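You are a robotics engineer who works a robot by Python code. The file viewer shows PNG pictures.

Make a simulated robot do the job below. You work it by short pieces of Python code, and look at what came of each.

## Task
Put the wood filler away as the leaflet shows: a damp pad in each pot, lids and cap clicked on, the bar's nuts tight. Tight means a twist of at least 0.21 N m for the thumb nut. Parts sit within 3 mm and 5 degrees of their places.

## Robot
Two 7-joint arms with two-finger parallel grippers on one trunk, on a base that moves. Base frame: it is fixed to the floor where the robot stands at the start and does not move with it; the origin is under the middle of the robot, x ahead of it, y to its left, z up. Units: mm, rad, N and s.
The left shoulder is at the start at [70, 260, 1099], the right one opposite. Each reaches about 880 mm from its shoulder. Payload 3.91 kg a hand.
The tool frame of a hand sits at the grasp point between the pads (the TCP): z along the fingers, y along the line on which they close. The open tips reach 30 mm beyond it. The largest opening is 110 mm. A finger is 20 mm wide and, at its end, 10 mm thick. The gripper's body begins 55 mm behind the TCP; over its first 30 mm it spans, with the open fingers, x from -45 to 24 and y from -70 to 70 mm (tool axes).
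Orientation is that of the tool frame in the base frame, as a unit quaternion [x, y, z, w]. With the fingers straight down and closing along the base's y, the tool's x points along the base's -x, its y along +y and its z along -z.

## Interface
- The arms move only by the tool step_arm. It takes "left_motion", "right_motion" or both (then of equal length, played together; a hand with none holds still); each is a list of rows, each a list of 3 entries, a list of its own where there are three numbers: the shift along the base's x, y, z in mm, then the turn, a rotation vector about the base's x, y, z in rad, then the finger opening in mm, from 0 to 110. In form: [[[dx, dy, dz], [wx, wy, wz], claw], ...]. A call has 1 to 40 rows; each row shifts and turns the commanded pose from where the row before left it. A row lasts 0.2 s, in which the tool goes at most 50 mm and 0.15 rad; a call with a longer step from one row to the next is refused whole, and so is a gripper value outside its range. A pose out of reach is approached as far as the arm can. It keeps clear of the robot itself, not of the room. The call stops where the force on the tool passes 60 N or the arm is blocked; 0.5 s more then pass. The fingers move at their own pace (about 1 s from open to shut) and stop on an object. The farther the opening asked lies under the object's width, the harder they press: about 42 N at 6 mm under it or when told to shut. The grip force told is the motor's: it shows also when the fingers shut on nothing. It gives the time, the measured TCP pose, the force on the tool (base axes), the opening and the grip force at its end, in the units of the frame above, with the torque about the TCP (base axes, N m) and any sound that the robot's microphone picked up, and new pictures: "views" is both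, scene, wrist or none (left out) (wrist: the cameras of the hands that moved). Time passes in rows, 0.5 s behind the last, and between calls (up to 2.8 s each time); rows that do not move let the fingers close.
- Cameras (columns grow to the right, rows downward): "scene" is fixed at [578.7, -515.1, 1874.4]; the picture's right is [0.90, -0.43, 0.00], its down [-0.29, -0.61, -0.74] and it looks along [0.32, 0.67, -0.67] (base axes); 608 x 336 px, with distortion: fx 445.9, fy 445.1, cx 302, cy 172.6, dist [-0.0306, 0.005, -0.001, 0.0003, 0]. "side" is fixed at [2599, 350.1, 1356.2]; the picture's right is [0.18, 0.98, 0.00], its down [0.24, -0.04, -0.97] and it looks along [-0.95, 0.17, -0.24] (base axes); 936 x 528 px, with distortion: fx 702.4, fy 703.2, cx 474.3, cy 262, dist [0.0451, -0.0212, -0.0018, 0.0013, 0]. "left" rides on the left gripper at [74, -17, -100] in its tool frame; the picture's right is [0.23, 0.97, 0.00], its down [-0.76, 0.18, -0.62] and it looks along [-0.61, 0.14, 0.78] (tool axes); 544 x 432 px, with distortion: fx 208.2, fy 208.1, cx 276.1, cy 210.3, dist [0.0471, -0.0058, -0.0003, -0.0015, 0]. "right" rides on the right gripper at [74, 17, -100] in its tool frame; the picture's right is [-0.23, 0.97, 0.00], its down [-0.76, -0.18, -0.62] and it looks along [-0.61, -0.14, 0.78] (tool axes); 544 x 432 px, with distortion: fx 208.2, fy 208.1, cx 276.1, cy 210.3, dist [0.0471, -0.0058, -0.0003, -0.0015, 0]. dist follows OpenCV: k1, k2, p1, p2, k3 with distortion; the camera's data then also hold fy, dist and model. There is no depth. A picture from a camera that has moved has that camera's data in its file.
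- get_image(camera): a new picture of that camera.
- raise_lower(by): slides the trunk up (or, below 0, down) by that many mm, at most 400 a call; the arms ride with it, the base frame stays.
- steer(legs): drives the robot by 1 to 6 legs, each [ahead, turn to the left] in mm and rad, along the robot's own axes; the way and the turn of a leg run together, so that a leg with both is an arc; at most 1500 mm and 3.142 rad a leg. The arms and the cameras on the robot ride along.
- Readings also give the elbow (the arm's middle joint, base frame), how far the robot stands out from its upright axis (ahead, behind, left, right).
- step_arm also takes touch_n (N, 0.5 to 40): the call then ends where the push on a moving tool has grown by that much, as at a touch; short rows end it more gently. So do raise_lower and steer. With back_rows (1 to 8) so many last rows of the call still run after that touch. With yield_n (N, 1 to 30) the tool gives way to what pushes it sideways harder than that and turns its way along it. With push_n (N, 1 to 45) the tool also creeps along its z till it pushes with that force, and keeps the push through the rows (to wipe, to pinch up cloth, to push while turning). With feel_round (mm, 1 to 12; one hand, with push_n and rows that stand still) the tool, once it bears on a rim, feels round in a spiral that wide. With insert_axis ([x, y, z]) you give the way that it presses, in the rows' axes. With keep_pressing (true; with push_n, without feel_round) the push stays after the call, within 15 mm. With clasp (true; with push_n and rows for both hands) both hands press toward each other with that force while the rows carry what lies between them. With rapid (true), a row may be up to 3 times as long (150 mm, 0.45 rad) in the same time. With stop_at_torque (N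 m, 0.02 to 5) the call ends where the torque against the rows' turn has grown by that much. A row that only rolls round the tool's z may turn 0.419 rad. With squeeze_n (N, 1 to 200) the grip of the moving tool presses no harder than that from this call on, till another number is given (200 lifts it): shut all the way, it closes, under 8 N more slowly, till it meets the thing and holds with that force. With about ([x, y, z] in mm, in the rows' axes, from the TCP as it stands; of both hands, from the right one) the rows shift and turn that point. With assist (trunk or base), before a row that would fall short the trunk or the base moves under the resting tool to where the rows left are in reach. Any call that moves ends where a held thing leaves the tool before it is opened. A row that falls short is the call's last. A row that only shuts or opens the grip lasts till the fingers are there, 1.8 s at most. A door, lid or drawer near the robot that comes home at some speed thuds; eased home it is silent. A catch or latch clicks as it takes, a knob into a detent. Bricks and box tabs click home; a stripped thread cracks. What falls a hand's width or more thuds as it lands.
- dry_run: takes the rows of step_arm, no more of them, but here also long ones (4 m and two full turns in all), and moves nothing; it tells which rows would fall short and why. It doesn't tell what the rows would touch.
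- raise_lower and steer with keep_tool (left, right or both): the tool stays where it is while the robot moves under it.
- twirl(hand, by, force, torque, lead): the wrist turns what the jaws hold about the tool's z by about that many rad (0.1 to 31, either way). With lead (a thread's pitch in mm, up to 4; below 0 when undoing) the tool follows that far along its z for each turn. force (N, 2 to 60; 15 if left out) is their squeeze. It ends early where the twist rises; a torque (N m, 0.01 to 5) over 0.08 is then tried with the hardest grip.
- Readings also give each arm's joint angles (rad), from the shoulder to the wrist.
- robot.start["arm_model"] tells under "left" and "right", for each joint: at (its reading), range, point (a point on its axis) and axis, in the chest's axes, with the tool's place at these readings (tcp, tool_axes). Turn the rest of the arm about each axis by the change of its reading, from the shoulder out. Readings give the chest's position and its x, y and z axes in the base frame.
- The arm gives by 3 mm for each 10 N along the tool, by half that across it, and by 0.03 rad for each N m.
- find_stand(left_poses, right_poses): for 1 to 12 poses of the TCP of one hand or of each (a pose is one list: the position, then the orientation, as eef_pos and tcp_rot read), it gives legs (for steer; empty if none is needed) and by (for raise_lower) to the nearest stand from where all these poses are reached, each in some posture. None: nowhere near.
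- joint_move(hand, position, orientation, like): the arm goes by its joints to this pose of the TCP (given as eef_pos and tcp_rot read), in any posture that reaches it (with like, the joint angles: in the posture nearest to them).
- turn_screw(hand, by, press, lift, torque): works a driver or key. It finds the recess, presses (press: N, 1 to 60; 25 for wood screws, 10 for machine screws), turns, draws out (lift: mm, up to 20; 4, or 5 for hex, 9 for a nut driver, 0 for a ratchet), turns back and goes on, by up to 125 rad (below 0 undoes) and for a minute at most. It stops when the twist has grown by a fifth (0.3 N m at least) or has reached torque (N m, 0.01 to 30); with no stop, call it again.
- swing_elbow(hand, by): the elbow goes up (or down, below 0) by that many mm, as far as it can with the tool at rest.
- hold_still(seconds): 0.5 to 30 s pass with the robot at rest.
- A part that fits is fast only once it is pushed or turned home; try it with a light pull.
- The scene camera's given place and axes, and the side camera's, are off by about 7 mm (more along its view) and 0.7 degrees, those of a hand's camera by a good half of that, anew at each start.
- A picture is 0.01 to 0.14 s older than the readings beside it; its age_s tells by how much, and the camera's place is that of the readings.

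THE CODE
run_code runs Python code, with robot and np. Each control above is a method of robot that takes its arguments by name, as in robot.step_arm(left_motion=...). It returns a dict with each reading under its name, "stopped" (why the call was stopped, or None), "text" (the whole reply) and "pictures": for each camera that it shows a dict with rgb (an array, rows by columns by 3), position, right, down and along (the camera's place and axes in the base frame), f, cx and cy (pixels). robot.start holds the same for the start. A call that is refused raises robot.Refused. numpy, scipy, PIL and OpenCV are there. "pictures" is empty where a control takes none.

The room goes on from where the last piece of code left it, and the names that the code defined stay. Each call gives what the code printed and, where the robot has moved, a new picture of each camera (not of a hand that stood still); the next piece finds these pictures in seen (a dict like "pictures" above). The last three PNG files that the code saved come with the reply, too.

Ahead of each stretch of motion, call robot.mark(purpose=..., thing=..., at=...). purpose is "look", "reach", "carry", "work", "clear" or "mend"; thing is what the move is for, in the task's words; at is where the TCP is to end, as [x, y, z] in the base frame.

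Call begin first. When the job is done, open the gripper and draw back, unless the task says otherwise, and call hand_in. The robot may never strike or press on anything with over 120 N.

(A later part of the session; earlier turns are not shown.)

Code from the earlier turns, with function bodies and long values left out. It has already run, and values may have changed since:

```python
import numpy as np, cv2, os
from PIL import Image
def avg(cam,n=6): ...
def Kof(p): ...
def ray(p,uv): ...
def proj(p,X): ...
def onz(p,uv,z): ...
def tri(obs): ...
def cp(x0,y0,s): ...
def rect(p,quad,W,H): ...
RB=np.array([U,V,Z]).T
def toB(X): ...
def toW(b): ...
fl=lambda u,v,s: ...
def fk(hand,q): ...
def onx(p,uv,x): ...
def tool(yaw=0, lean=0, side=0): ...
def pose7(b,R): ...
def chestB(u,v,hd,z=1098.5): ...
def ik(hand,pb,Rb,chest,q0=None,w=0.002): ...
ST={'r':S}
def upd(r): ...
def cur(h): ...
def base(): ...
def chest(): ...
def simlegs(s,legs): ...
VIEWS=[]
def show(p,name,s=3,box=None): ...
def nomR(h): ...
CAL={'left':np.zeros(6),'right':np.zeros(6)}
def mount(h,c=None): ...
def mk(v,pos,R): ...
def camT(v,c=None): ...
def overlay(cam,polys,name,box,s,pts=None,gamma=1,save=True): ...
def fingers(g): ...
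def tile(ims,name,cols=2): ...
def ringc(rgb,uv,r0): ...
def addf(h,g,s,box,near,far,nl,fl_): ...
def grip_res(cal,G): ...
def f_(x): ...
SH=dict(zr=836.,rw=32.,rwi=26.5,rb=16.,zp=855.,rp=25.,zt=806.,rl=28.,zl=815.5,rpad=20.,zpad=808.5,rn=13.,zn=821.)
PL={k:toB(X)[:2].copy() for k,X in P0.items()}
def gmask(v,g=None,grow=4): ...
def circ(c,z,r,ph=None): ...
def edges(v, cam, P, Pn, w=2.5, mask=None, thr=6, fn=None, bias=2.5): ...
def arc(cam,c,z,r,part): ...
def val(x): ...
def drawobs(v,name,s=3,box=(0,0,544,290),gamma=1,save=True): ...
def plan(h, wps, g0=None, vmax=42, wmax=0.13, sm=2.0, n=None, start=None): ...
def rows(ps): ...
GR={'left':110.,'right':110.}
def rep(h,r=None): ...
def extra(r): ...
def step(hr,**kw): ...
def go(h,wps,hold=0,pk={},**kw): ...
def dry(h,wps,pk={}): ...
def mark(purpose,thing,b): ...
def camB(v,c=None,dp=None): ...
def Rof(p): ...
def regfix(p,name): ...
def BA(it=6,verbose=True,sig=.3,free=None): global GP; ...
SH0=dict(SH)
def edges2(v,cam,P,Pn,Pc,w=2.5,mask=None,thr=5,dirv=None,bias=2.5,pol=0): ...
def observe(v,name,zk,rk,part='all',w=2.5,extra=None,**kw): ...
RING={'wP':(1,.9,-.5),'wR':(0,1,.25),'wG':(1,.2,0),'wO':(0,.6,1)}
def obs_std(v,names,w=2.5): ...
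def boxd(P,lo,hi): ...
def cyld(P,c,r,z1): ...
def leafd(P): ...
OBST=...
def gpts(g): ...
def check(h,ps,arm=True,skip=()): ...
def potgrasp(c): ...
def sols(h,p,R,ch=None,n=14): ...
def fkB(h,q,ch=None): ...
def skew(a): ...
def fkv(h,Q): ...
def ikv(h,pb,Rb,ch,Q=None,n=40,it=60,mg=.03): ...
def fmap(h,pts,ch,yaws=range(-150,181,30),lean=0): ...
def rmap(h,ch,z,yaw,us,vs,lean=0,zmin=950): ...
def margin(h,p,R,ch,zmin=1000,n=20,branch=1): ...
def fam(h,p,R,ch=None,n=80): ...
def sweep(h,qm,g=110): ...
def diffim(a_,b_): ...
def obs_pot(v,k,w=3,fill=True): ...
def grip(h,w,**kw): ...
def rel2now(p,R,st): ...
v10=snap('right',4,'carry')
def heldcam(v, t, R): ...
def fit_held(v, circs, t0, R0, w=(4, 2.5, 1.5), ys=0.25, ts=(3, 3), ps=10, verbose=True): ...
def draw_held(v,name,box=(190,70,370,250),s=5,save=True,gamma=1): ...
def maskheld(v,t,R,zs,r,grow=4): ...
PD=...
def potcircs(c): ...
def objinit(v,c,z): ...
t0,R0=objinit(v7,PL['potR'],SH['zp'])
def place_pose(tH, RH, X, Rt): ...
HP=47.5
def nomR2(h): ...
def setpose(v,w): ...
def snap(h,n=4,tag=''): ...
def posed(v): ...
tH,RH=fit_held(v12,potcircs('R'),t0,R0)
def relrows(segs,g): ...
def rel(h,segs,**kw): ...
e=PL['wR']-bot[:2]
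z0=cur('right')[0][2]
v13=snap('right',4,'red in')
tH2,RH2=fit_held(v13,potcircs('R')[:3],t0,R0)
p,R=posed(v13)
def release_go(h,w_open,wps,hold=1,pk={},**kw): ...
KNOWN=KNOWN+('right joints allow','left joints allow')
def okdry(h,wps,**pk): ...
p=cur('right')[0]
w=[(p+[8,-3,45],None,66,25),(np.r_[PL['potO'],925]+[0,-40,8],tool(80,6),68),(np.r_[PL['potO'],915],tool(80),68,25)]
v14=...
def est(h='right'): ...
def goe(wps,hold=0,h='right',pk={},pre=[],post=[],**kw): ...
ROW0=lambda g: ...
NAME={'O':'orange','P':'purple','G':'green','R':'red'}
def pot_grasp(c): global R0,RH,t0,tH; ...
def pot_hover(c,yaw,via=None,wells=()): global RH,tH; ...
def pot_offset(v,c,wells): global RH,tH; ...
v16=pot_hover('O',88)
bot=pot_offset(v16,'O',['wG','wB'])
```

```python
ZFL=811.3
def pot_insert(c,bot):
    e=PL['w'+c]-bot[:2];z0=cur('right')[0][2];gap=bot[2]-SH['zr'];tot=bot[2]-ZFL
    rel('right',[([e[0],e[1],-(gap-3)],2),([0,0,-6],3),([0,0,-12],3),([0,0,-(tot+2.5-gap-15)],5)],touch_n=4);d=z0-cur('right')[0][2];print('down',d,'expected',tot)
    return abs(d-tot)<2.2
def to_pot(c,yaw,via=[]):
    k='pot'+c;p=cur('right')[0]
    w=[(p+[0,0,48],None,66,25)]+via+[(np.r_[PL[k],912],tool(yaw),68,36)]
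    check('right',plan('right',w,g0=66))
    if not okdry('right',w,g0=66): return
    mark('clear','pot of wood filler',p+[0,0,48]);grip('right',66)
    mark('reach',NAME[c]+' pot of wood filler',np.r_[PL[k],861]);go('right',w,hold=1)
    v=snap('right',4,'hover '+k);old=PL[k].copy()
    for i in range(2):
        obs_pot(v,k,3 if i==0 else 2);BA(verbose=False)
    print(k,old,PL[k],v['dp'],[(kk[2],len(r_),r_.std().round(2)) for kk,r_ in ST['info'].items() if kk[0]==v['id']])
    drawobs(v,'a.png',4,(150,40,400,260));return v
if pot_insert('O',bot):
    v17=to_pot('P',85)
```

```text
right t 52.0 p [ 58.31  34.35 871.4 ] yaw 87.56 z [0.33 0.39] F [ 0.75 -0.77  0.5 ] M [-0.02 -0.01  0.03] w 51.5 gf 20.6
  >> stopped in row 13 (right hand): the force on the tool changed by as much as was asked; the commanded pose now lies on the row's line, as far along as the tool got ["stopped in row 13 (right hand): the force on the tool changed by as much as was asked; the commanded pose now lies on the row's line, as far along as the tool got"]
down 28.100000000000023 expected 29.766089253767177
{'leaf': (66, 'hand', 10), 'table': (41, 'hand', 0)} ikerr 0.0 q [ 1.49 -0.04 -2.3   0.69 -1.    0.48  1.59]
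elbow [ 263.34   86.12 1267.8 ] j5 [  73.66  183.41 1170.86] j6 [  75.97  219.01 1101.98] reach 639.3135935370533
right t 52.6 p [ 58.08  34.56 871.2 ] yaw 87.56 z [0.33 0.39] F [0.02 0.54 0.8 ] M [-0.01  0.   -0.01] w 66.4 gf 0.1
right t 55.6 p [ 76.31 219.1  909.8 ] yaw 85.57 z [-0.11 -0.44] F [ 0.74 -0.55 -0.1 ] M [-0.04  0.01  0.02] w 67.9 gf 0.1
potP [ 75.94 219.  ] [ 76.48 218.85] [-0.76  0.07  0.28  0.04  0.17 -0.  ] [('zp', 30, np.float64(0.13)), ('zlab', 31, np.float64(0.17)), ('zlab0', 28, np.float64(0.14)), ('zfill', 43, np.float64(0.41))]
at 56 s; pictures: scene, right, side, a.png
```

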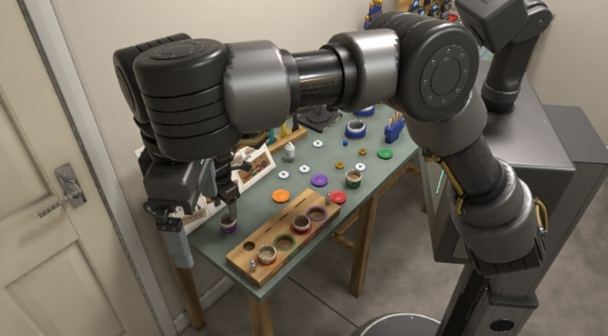

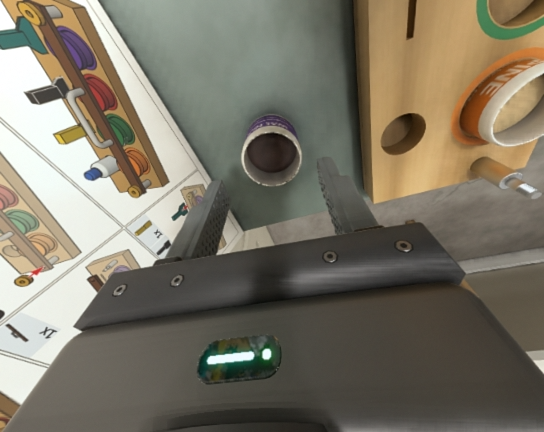

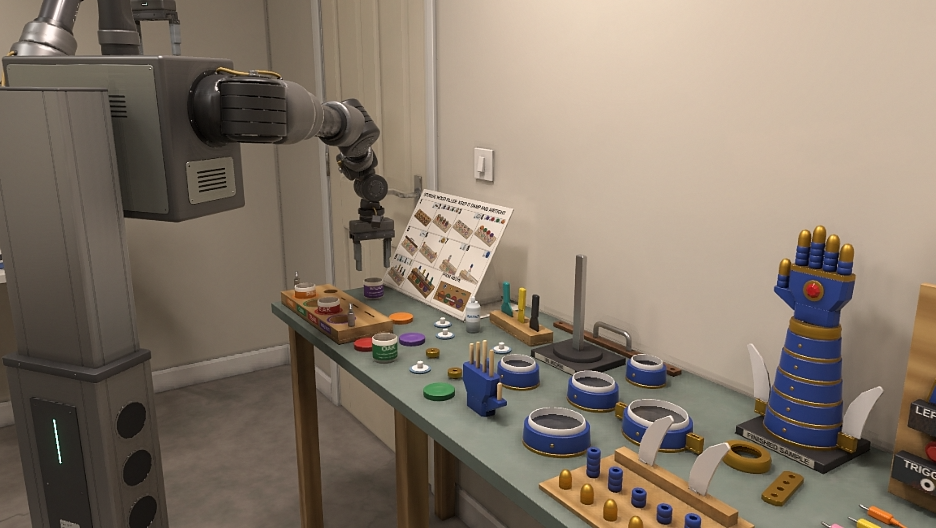

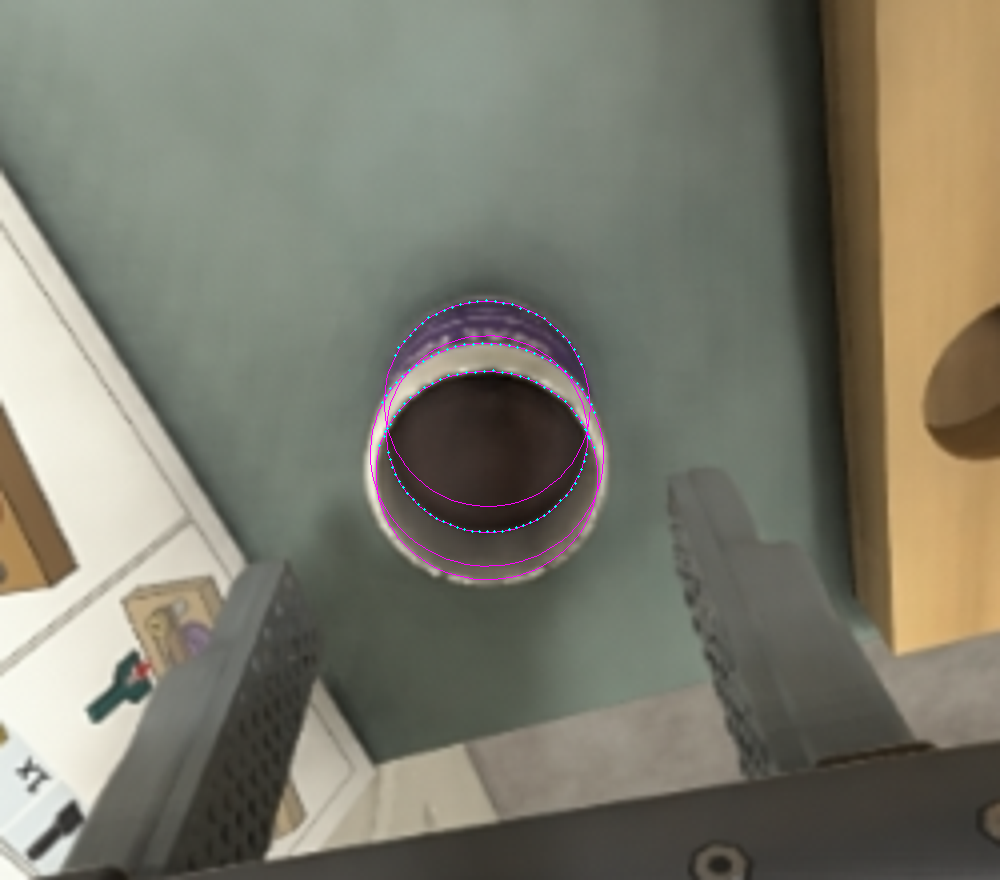

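```python
obs_std(v17,['wB'],2);BA(verbose=False)
R=tool(85);G=np.r_[PL['potP'],SH['zp']+12]
print(okdry('right',[(G,R,None,22)]),ST['r']['right_joint angles'],chest()[0])
Image.fromarray(v17['rgb'][0:400,0:240]).rotate(-90,expand=True).resize((1600,960),Image.BICUBIC).save('a.png')
```

```text
True [1.491, -0.033, -2.269, 0.682, -1.023, 0.468, 1.564] [ 334.8  -404.55 1316.4 ]
at 56 s; pictures: scene, side, a.png
```

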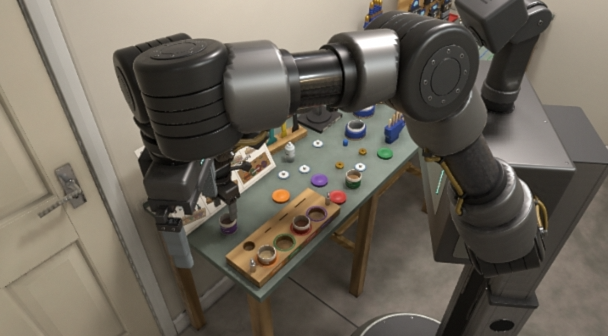

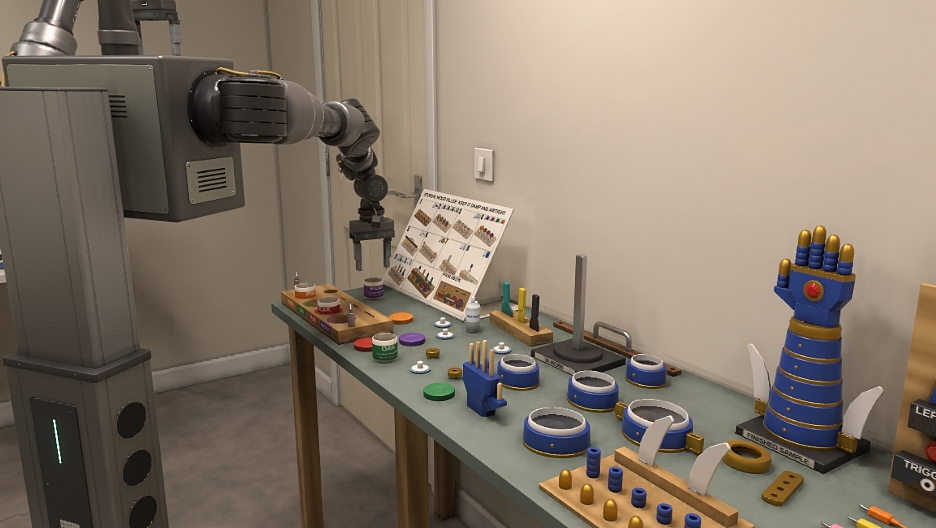

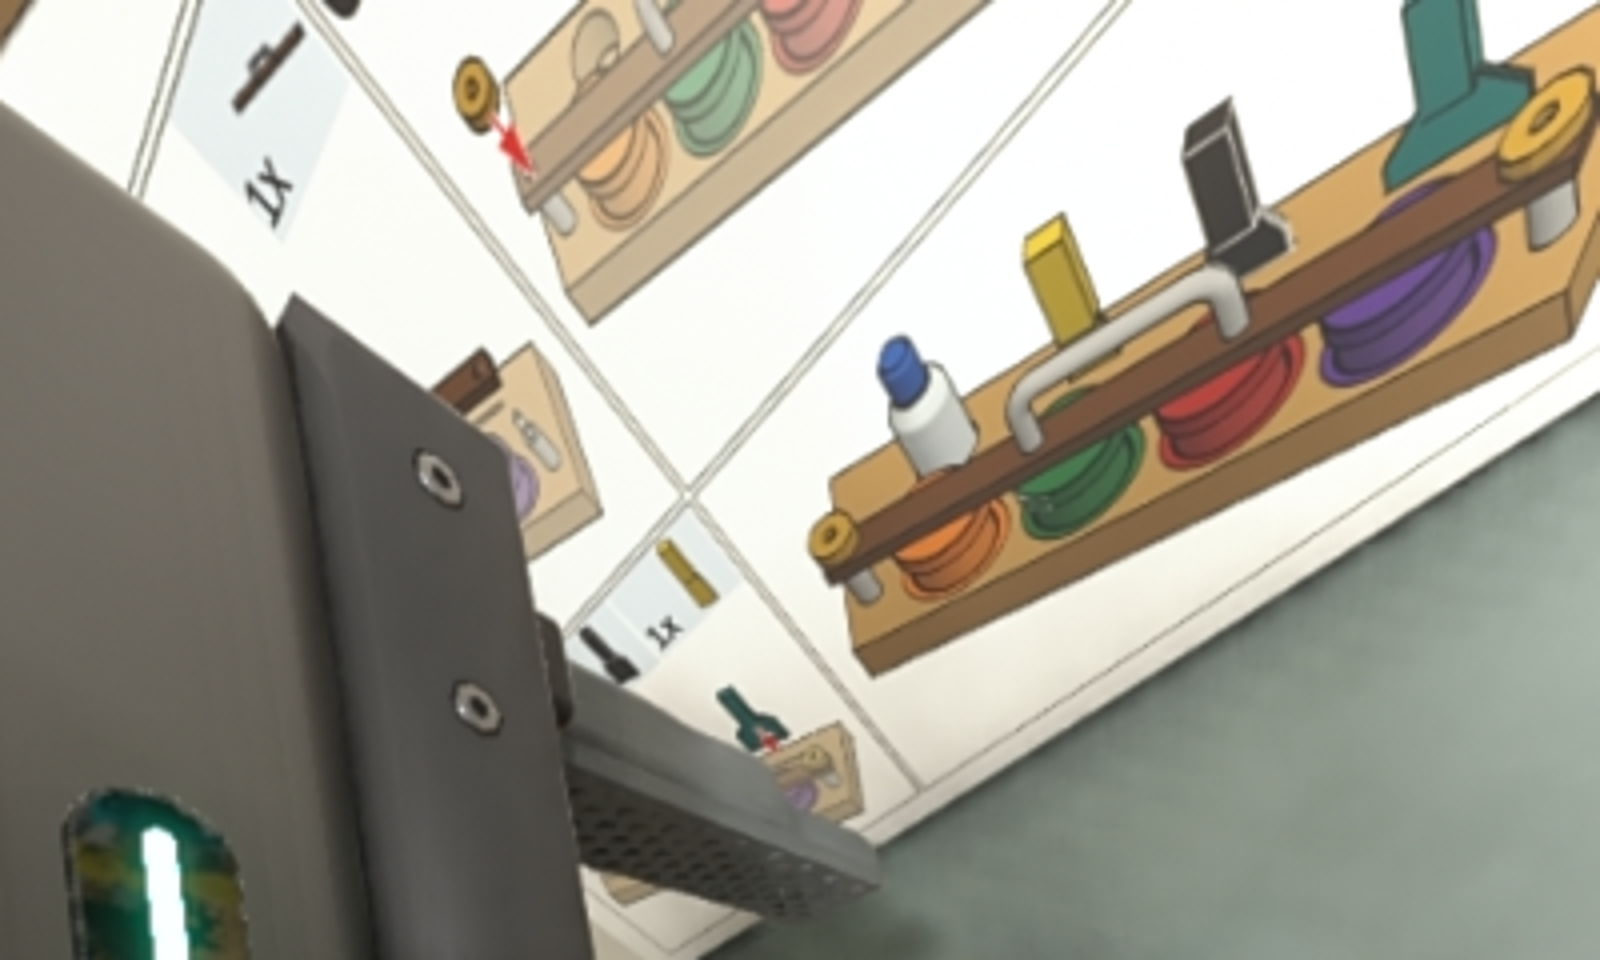

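```python
v18=pot_grasp('P')
v19=pot_hover('P',92)
bot=pot_offset(v19,'P',['wP'])
```

```text
right t 58.4 p [ 77.82 218.54 860.9 ] yaw 85.11 z [-0.05  0.25] F [-0.03 -1.3   0.2 ] M [-0.02  0.02  0.01] w 51.4 gf 19.8
held t [-0.37  0.05 11.1 ] up [ 0. -0. -1.] dx [ 0.08 -0.37 -0.47  0.17  0.16] +- [0.11 0.07 0.24 0.19 0.13] rms 0.74
right t 61.5 p [284.07  35.42 900.  ] yaw 92.35 z [0.13 0.09] F [-0.3  -0.19 -0.6 ] M [0.02 0.   0.01] w 51.4 gf 20.6
held t [-0.26  0.09 11.  ] up [ 0. -0. -1.] dx [ 0.19 -0.33 -0.57  0.15  0.26] +- [0.11 0.07 0.23 0.2  0.13] rms 0.72
held t [-0.24  0.08 10.89] up [ 0. -0. -1.] dx [ 0.2  -0.34 -0.68  0.15  0.26] +- [0.11 0.07 0.23 0.2  0.13] rms 0.72
pot bottom [283.    35.78 841.74] up [0.08 0.02] well [283.01  35.76] 831.7953666569214 [-0.46  0.6   0.1   0.21  0.16 -0.  ]
at 62 s; pictures: scene, right, side, a.png
```

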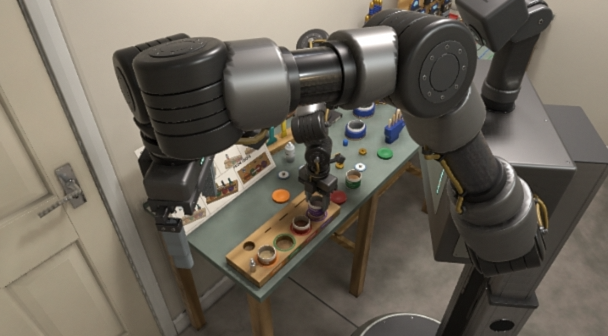

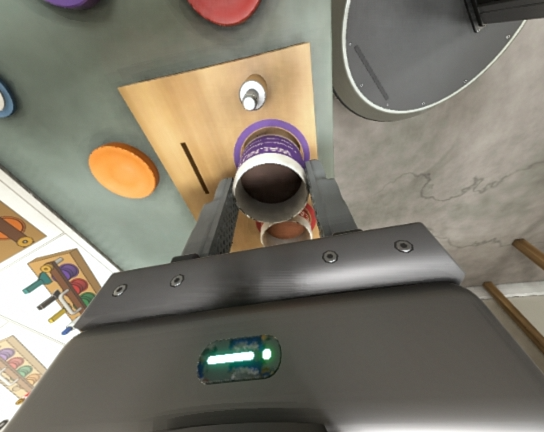

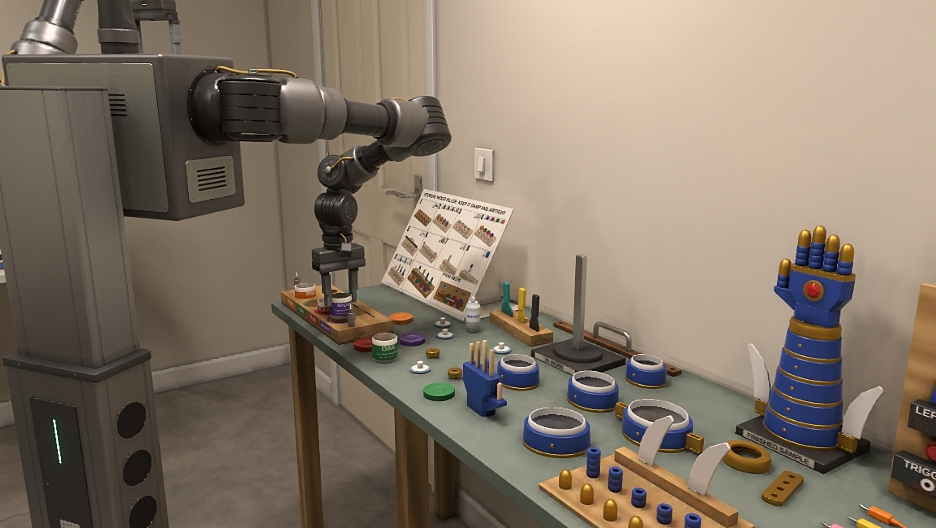

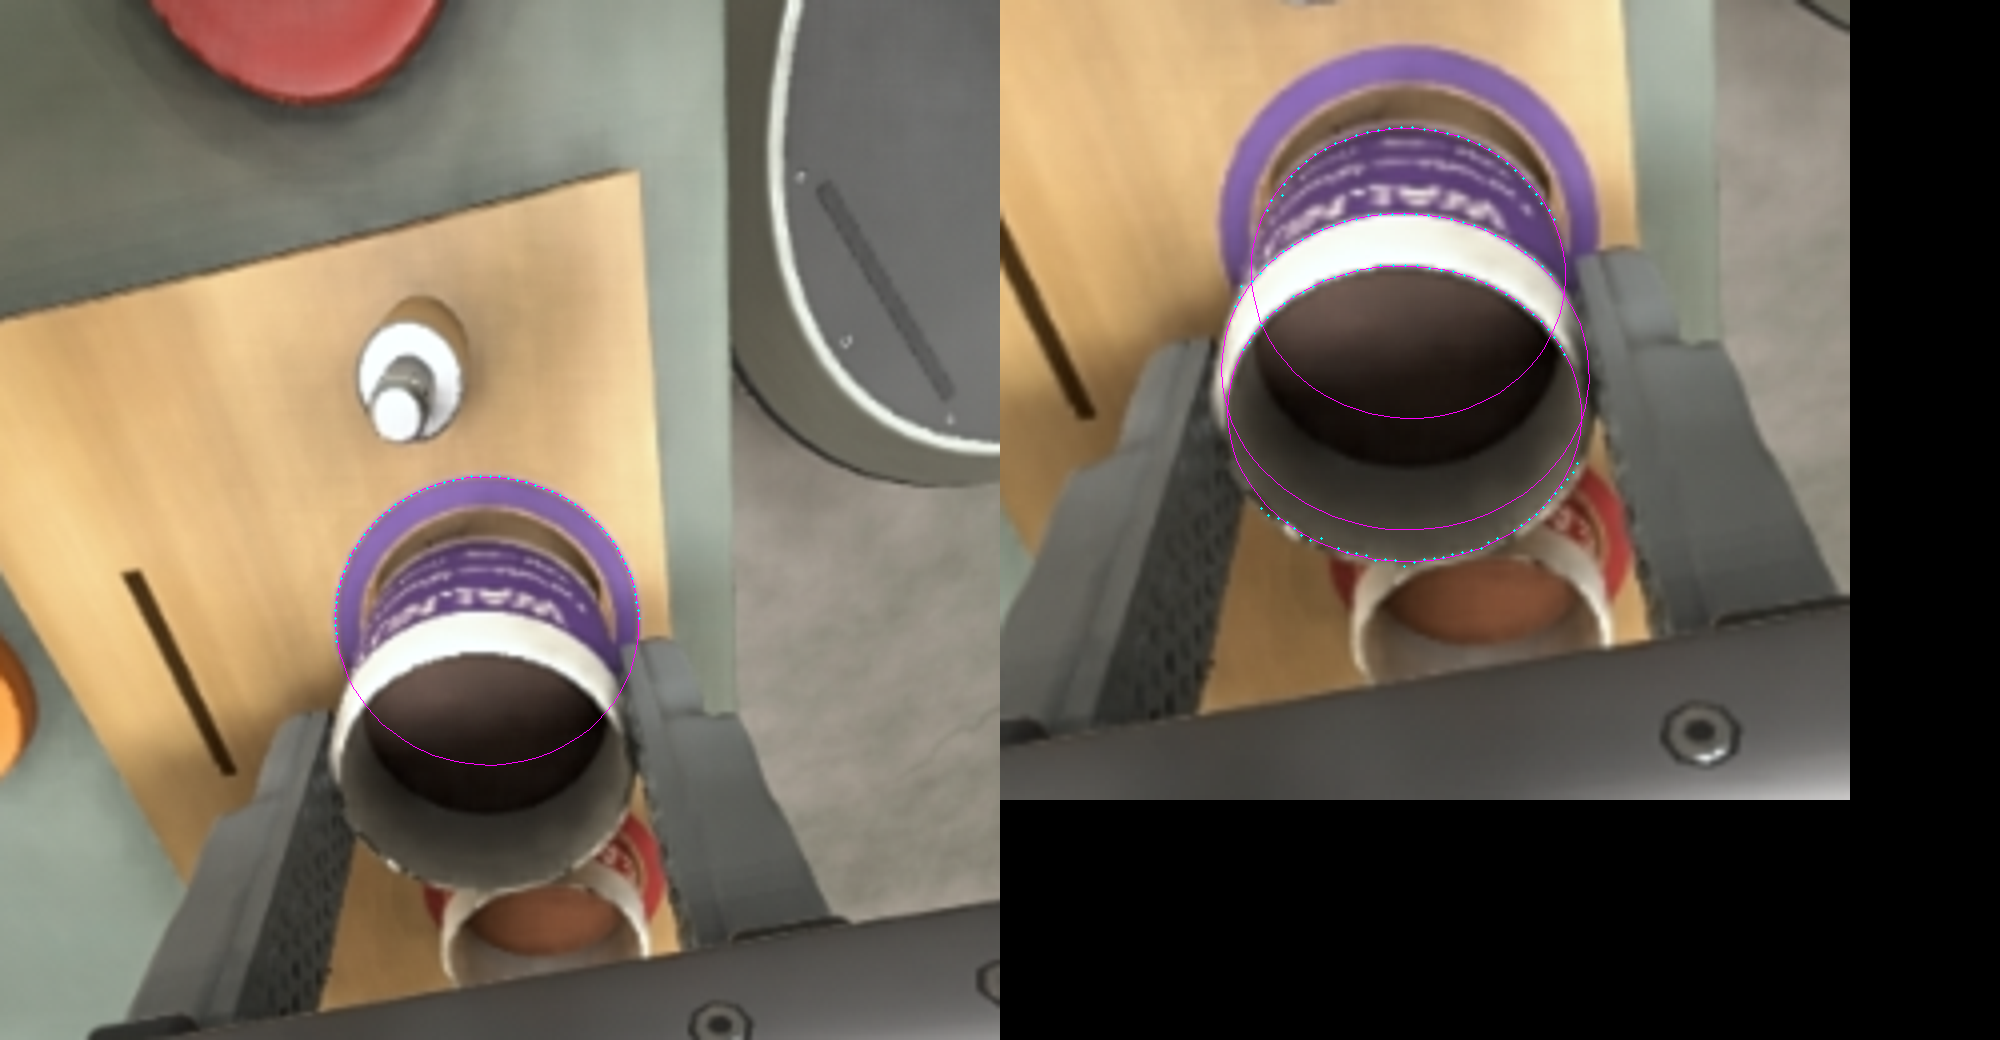

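```python
ZFL=812.
if pot_insert('P',bot):
    v20=to_pot('G',70,via=[([370,40,926],tool(85),67)])
```

```text
right t 64.8 p [283.76  35.23 872.3 ] yaw 92.24 z [0.02 0.11] F [-0.13 -0.05  0.7 ] M [ 0.    0.01 -0.02] w 51.4 gf 20.9
  >> stopped in row 13 (right hand): the force on the tool changed by as much as was asked; the commanded pose now lies on the row's line, as far along as the tool got ["stopped in row 13 (right hand): the force on the tool changed by as much as was asked; the commanded pose now lies on the row's line, as far along as the tool got"]
down 27.700000000000045 expected 29.74183023355863
{'table': (42, 'hand', 0)} ikerr 0.0 q [ 1.49  1.14 -2.22  2.37 -1.05 -0.51  2.05]
elbow [ 679.42  137.88 1286.02] j5 [ 484.32   81.08 1169.61] j6 [ 489.5    43.37 1102.02] reach 325.73931462205763
right t 65.3 p [283.49  35.35 872.1 ] yaw 92.24 z [0.02 0.11] F [-0.51  0.34 -0.4 ] M [ 0.04  0.02 -0.02] w 66.3 gf 0.0
right t 67.7 p [489.19  42.28 909.3 ] yaw 69.90 z [0.09 0.21] F [ 0.57  0.29 -0.1 ] M [-0.01  0.04 -0.04] w 67.4 gf 0.0
potG [489.49  43.37] [489.36  43.21] [ 0.35  0.41 -0.16 -0.42 -0.73 -0.  ] [('zp', 30, np.float64(0.16)), ('zlab', 31, np.float64(0.26)), ('zlab0', 27, np.float64(0.23)), ('zfill', 42, np.float64(0.28))]
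at 68 s; pictures: scene, right, side, a.png
```

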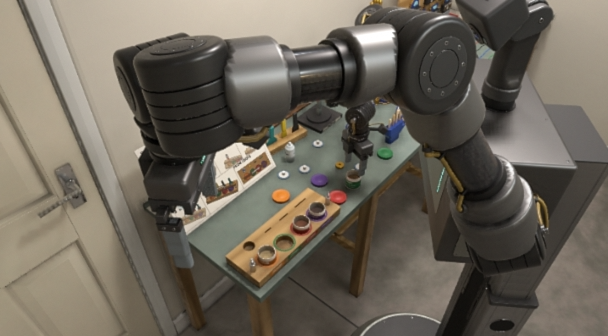

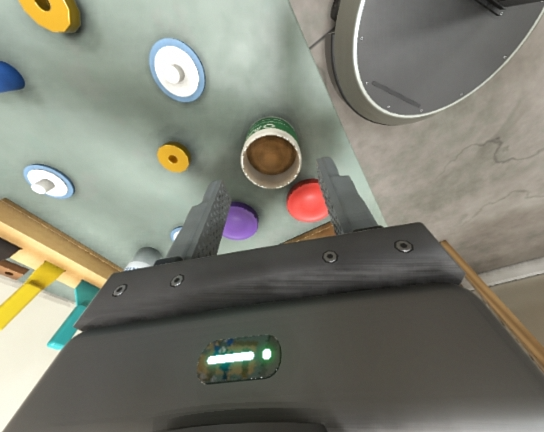

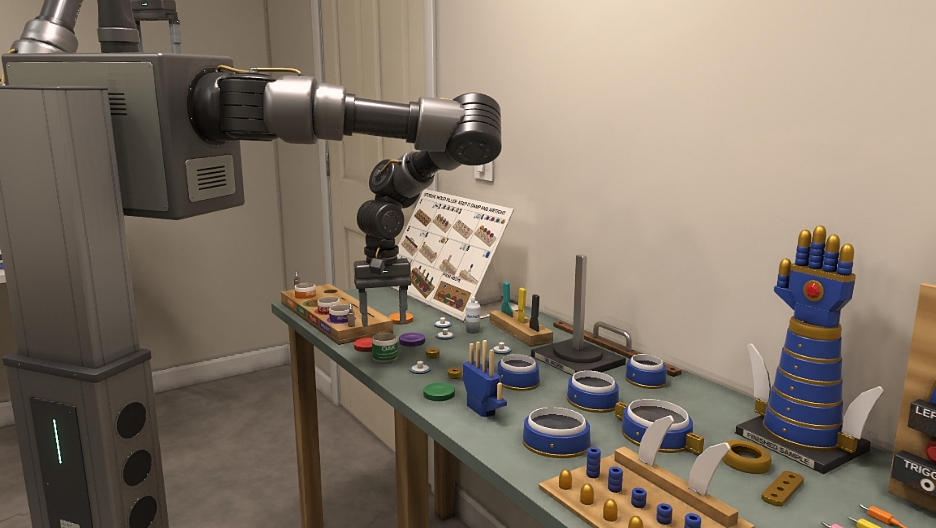

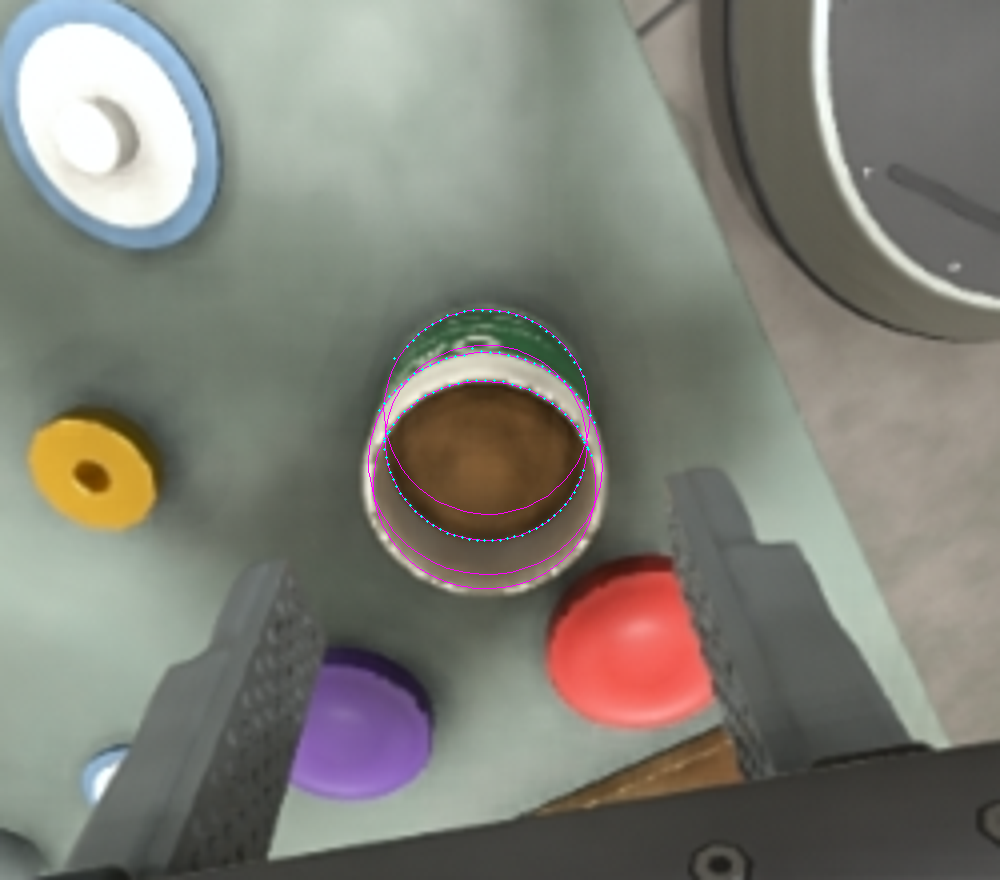

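```python
obs_std(v20,['pad4','nut1','lidR','lidP','pad3'],2.5);BA(verbose=False)
v21=pot_grasp('G')
v22=pot_hover('G',90,via=[([420,48,960],tool(78),0),([300,40,962],tool(86),0)])
if v22 is not None: bot=pot_offset(v22,'G',['wG'])
```

```text
right t 70.4 p [489.65  43.07 861.5 ] yaw 69.90 z [0.19 0.17] F [ 0.13  0.05 -0.1 ] M [-0.   -0.01  0.01] w 50.9 gf 20.1
held t [ 0.86 -0.02 12.11] up [ 0.01  0.   -1.  ] dx [ 1.43 -0.45 -0.45  0.26  0.2 ] +- [0.11 0.07 0.23 0.19 0.13] rms 0.8
right t 74.0 p [130.13  36.09 899.5 ] yaw 89.90 z [ 0.11 -0.02] F [ 0.69  0.57 -0.7 ] M [-0.03  0.   -0.01] w 50.9 gf 20.4
held t [ 1.1   0.14 11.4 ] up [ 0.01  0.   -1.  ] dx [ 1.66 -0.29 -1.17  0.28  0.37] +- [0.11 0.07 0.22 0.21 0.14] rms 0.75
held t [ 1.08  0.14 11.44] up [ 0.01  0.   -1.  ] dx [ 1.64 -0.29 -1.12  0.28  0.37] +- [0.11 0.07 0.22 0.21 0.14] rms 0.75
pot bottom [131.88  36.55 839.96] up [0.35 0.02] well [132.81  35.32] 831.8192930931807 [ 0.15 -0.33 -0.17 -0.13 -0.03 -0.  ]
at 74 s; pictures: scene, right, side, a.png
```

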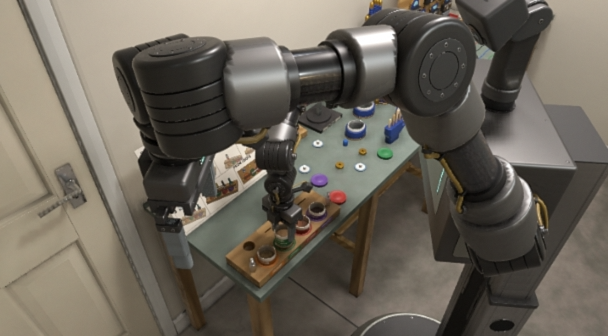

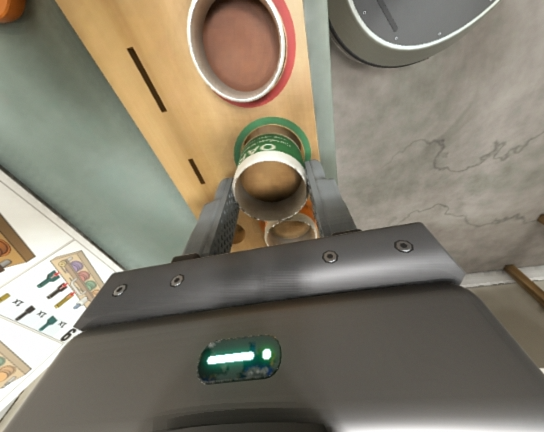

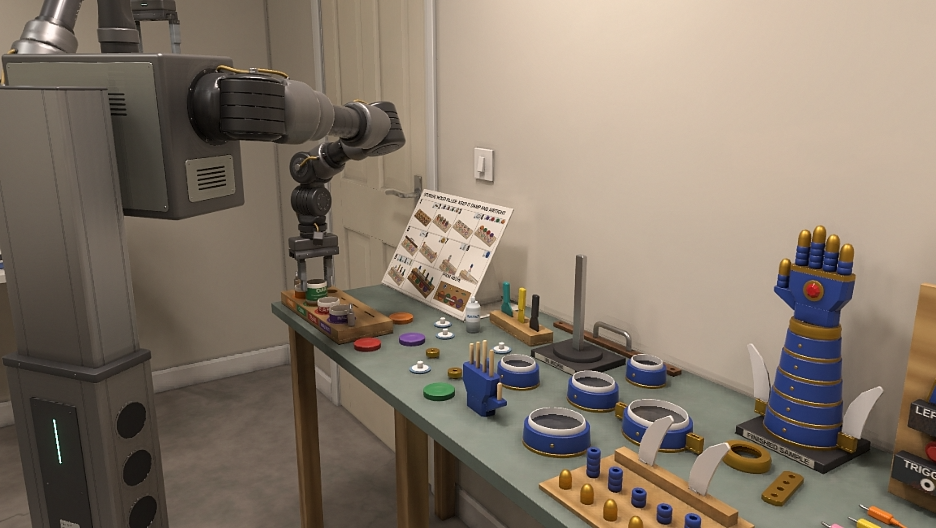

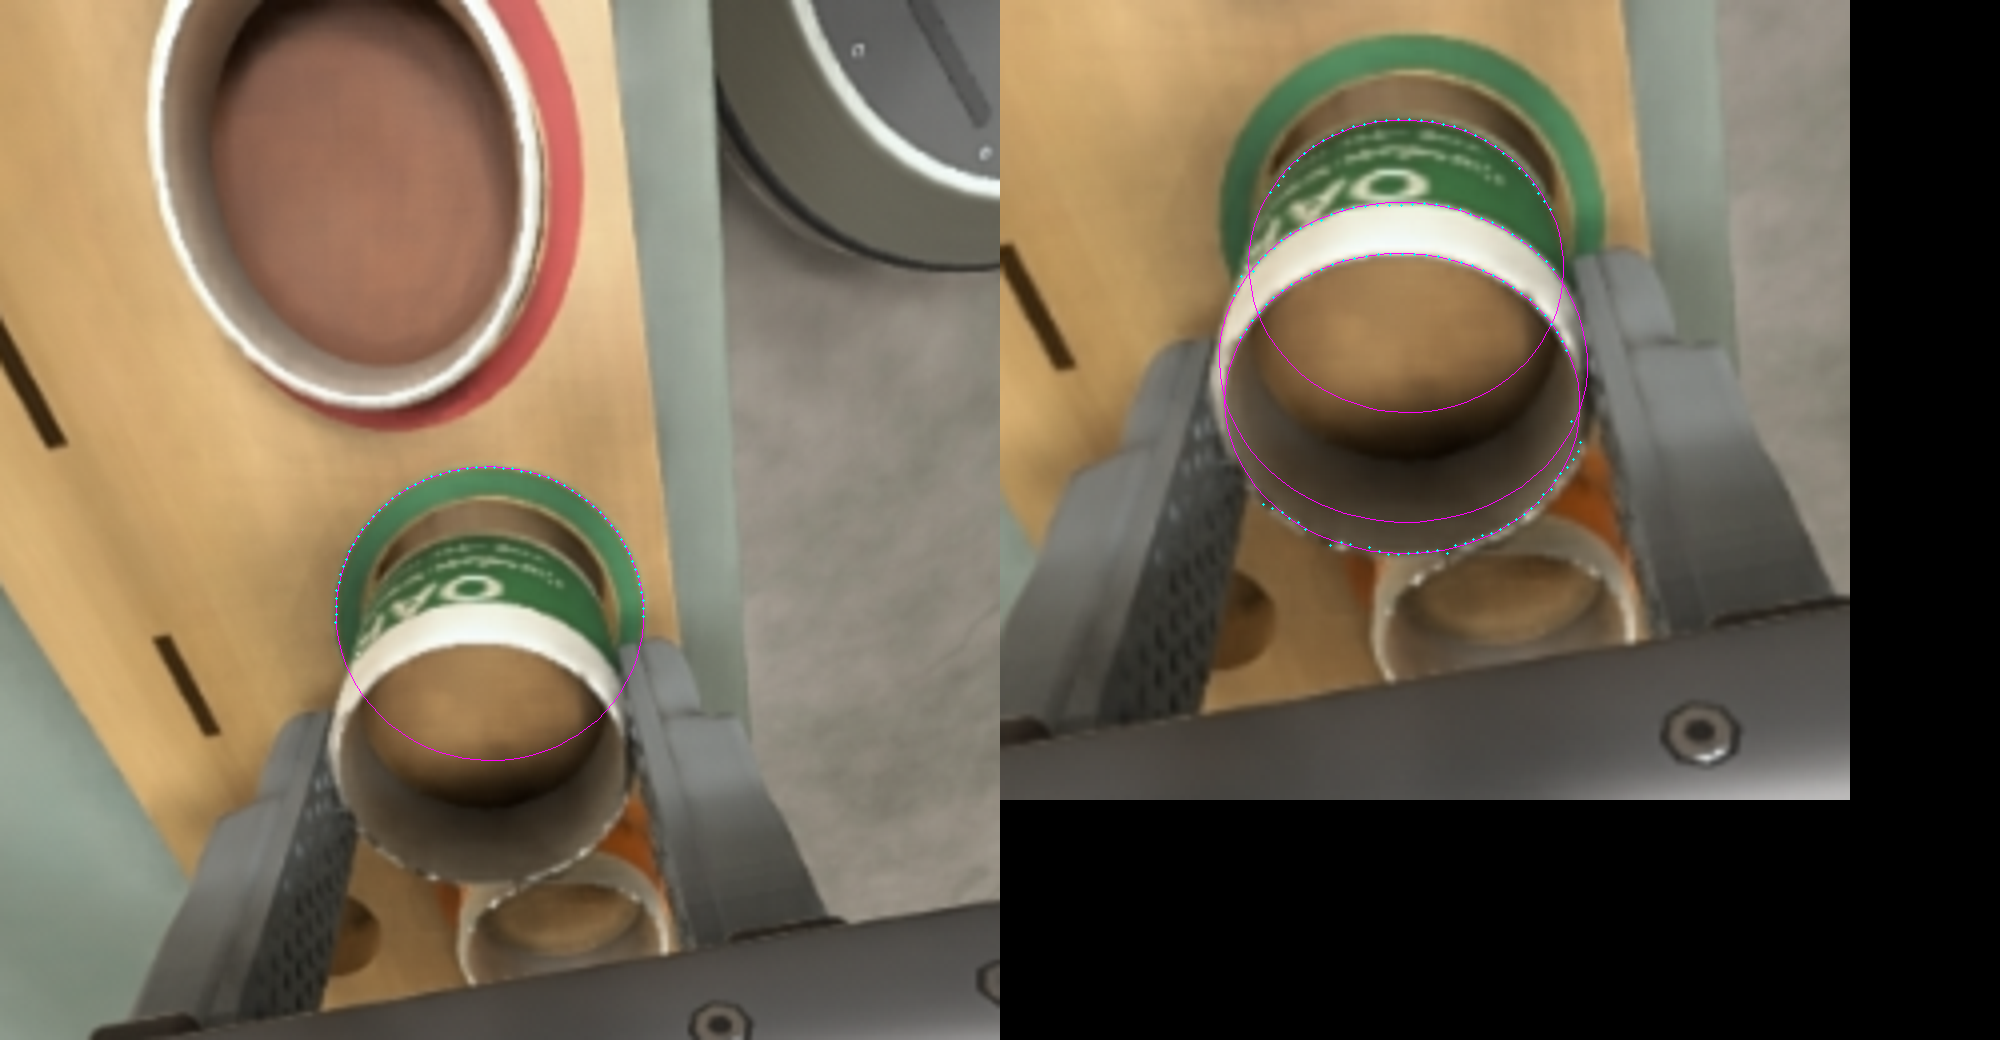

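```python
ZFL=812.5
okG=pot_insert('G',bot)
v23=snap('right',4,'green in')
SH.update(rpo=22.,zpo=804.5,rk=5.,zk=818.);SH0.update(rpo=22.,zpo=804.5,rk=5.,zk=818.)
tile([overlay(camB(v),[circ(PL[k],SH['zpad'],SH['rpw']),circ(PL[k],SH['zpo'],SH['rpo']),circ(PL[k],SH['zk'],SH['rk']),circ(PL[k],SH['zpad'],SH['rk'])],'',np.r_[proj(camB(v),np.r_[PL[k],808])[0]-40,proj(camB(v),np.r_[PL[k],808])[0]+40].astype(int),9,gamma=2,save=False) for v,k in((v20,'pad4'),(v20,'pad3'),(v10,'pad2'),(v10,'pad3'))],'a.png')
```

```text
right t 77.2 p [133.25  33.5  871.6 ] yaw 89.77 z [0.14 0.09] F [-0.53  0.78 -2.  ] M [ 0.1   0.02 -0.03] w 50.9 gf 19.4
  >> stopped in row 13 (right hand): the force on the tool changed by as much as was asked; the commanded pose now lies on the row's line, as far along as the tool got ["stopped in row 13 (right hand): the force on the tool changed by as much as was asked; the commanded pose now lies on the row's line, as far along as the tool got"]
down 27.899999999999977 expected 27.46218886463089
at 77 s; pictures: scene, right, side, a.png
```

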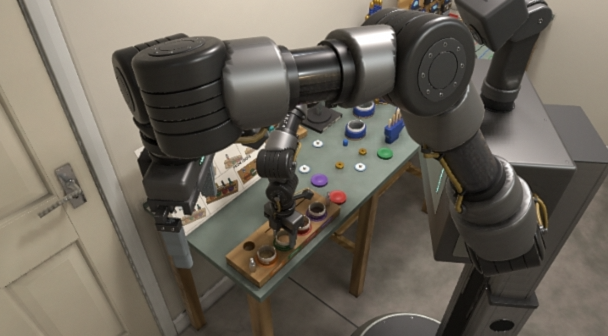

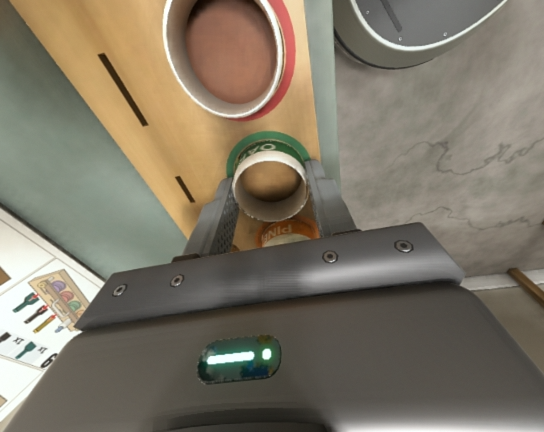

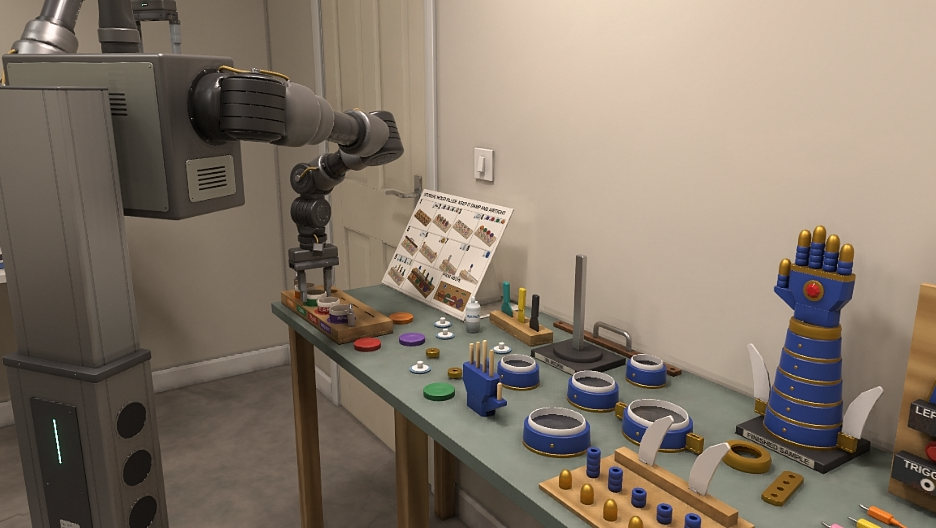

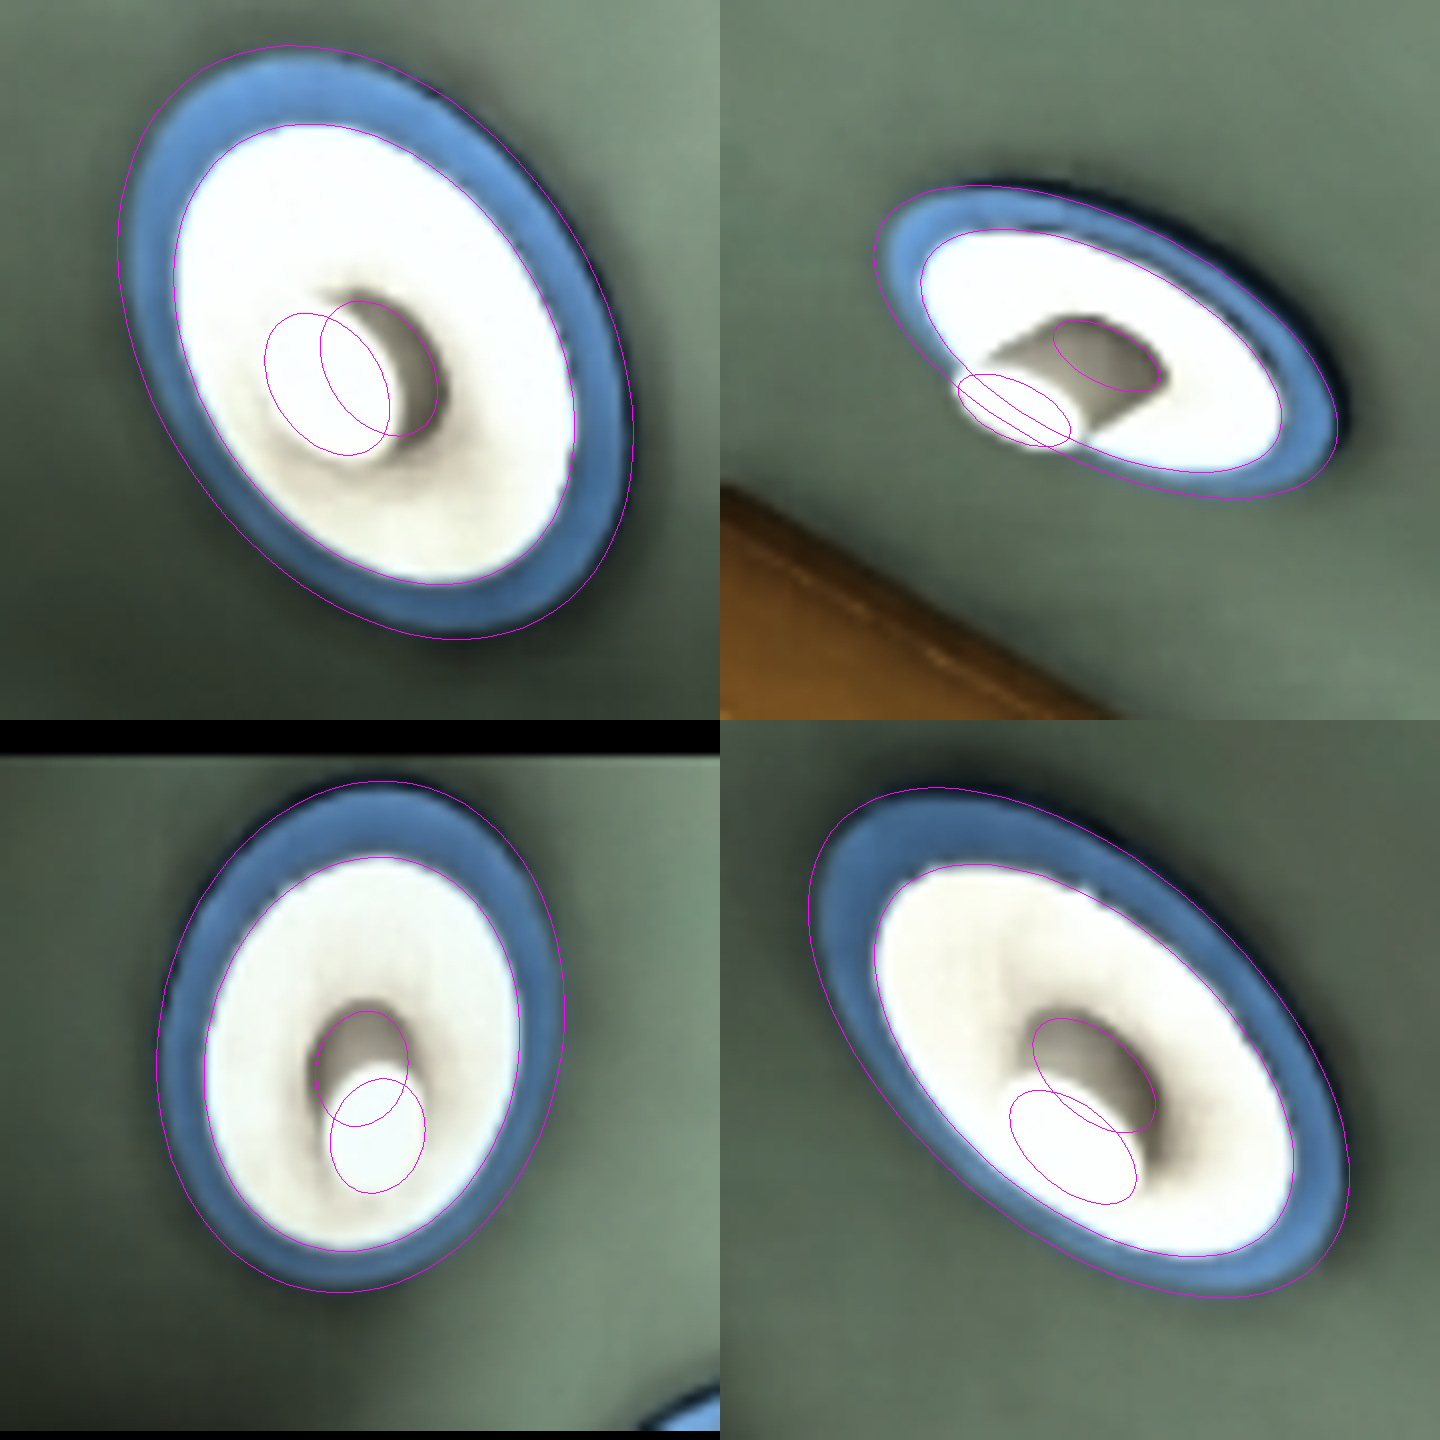

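```python
SH.update(rpo=21.5,zpo=804.5,rk=6.,zk=817.5,zpi=859.8,zfi=836.8);SH0.update(rpo=21.5,zpi=859.8,zfi=836.8)
for c in 'OGRP': PL['ip'+c]=PL['w'+c].copy()
OBST['studs']=lambda P:np.minimum(cyld(P,[2.5,34],8,886),cyld(P,[338,36],8,886))
OBST['pots']=lambda P:np.min([cyld(P,PL['w'+c],26,860) for c in 'OGRP'],0)
def obs_ip(v,c,w=2.5,fill=False):
    observe(v,'ip'+c,'zpi','rpi','near',w=w,dirv=(1,1,1))
    observe(v,'ip'+c,'zpi','rpi','far',w=min(w,1.5),dirv=(1,1,1),thr=10)
    if fill: observe(v,'ip'+c,'zfi','rpi','far',w=w,dirv=PD[c][2])
def obs_pad(v,k,w=2.5):
    observe(v,k,'zpad','rpw',w=w,dirv=(-1,-.6,-.3));observe(v,k,'zpo','rpo','all',w=w,dirv=(-.1,-.4,-1))
obs_ip(v22,'R',3,True);obs_ip(v22,'O',3,True);obs_pad(v20,'pad4');obs_pad(v20,'pad3');obs_pad(v10,'pad2');obs_pad(v10,'pad3');BA(verbose=False)
print(PL['ipR'],PL['wR'],PL['ipO'],PL['wO'],SH['zpi'],SH['zfi'],SH['rpo'],SH['zpo'],SH['zpad'],SH['zt'])
def to_pad(k,yaw,g0,up,via=[],what='pot of wood filler'):
    p=cur('right')[0]
    w=[(p+[0,0,up],None,g0,25)]+via+[(np.r_[PL[k],900]+[-12,-12,0],tool(yaw),32),(np.r_[PL[k],868],tool(yaw),32,24)]
    check('right',plan('right',w,g0=g0),skip=('pots',))
    if not okdry('right',w,g0=g0): return
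    mark('clear',what,p+[0,0,up]);grip('right',g0)
    mark('reach','damp pad',np.r_[PL[k],839]);go('right',w,hold=1)
    v=snap('right',4,'hover '+k);old=PL[k].copy()
    for i in range(2):
        obs_pad(v,k,3.5 if i==0 else 2);BA(verbose=False)
    print(k,old,PL[k],v['dp'],SH['zpad'],[(kk[2],len(r_),r_.std().round(2)) for kk,r_ in ST['info'].items() if kk[0]==v['id']])
    drawobs(v,'a.png',4,(150,40,400,260));return v
if okG: v24=to_pad('pad1',75,66,45,via=[([200,100,920],tool(86),55)])
```

```text
[208.95  35.83] [207.92  35.51] [59.5  34.62] [58.02 34.8 ] 860.593958330194 836.5889456659254 21.303354595247946 803.9625154466163 805.6161698492283 800.9320414875242
{'leaf': (26, 'hand', 13), 'knives': (67, 'hand', 13), 'bottle': (38, 'hand', 13), 'table': (38, 'hand', 13)} ikerr 0.0 q [ 1.46  0.78 -2.09  1.44 -0.96 -0.01  1.56]
elbow [ 546.55  176.5  1268.53] j5 [ 371.56  257.36 1135.58] j6 [ 371.44  256.73 1058.01] reach 540.8480359291254
right t 77.8 p [133.09  31.93 870.7 ] yaw 89.79 z [ 0.51 -0.34] F [ 0.2  -0.53  0.3 ] M [0.02 0.01 0.01] w 65.6 gf 0.0
right t 81.5 p [369.52 259.32 867.  ] yaw 75.18 z [-0.22  0.08] F [0.34 0.51 0.  ] M [ 0.   -0.02 -0.02] w 32.7 gf 0.2
pad1 [371.4  256.74] [371.29 256.57] [ 0.39  0.39  0.3   0.16 -0.09  0.01] 805.6205278408621 [('zpad', 51, np.float64(0.11)), ('zpo', 62, np.float64(0.1))]
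at 81 s; pictures: scene, right, side, a.png
```

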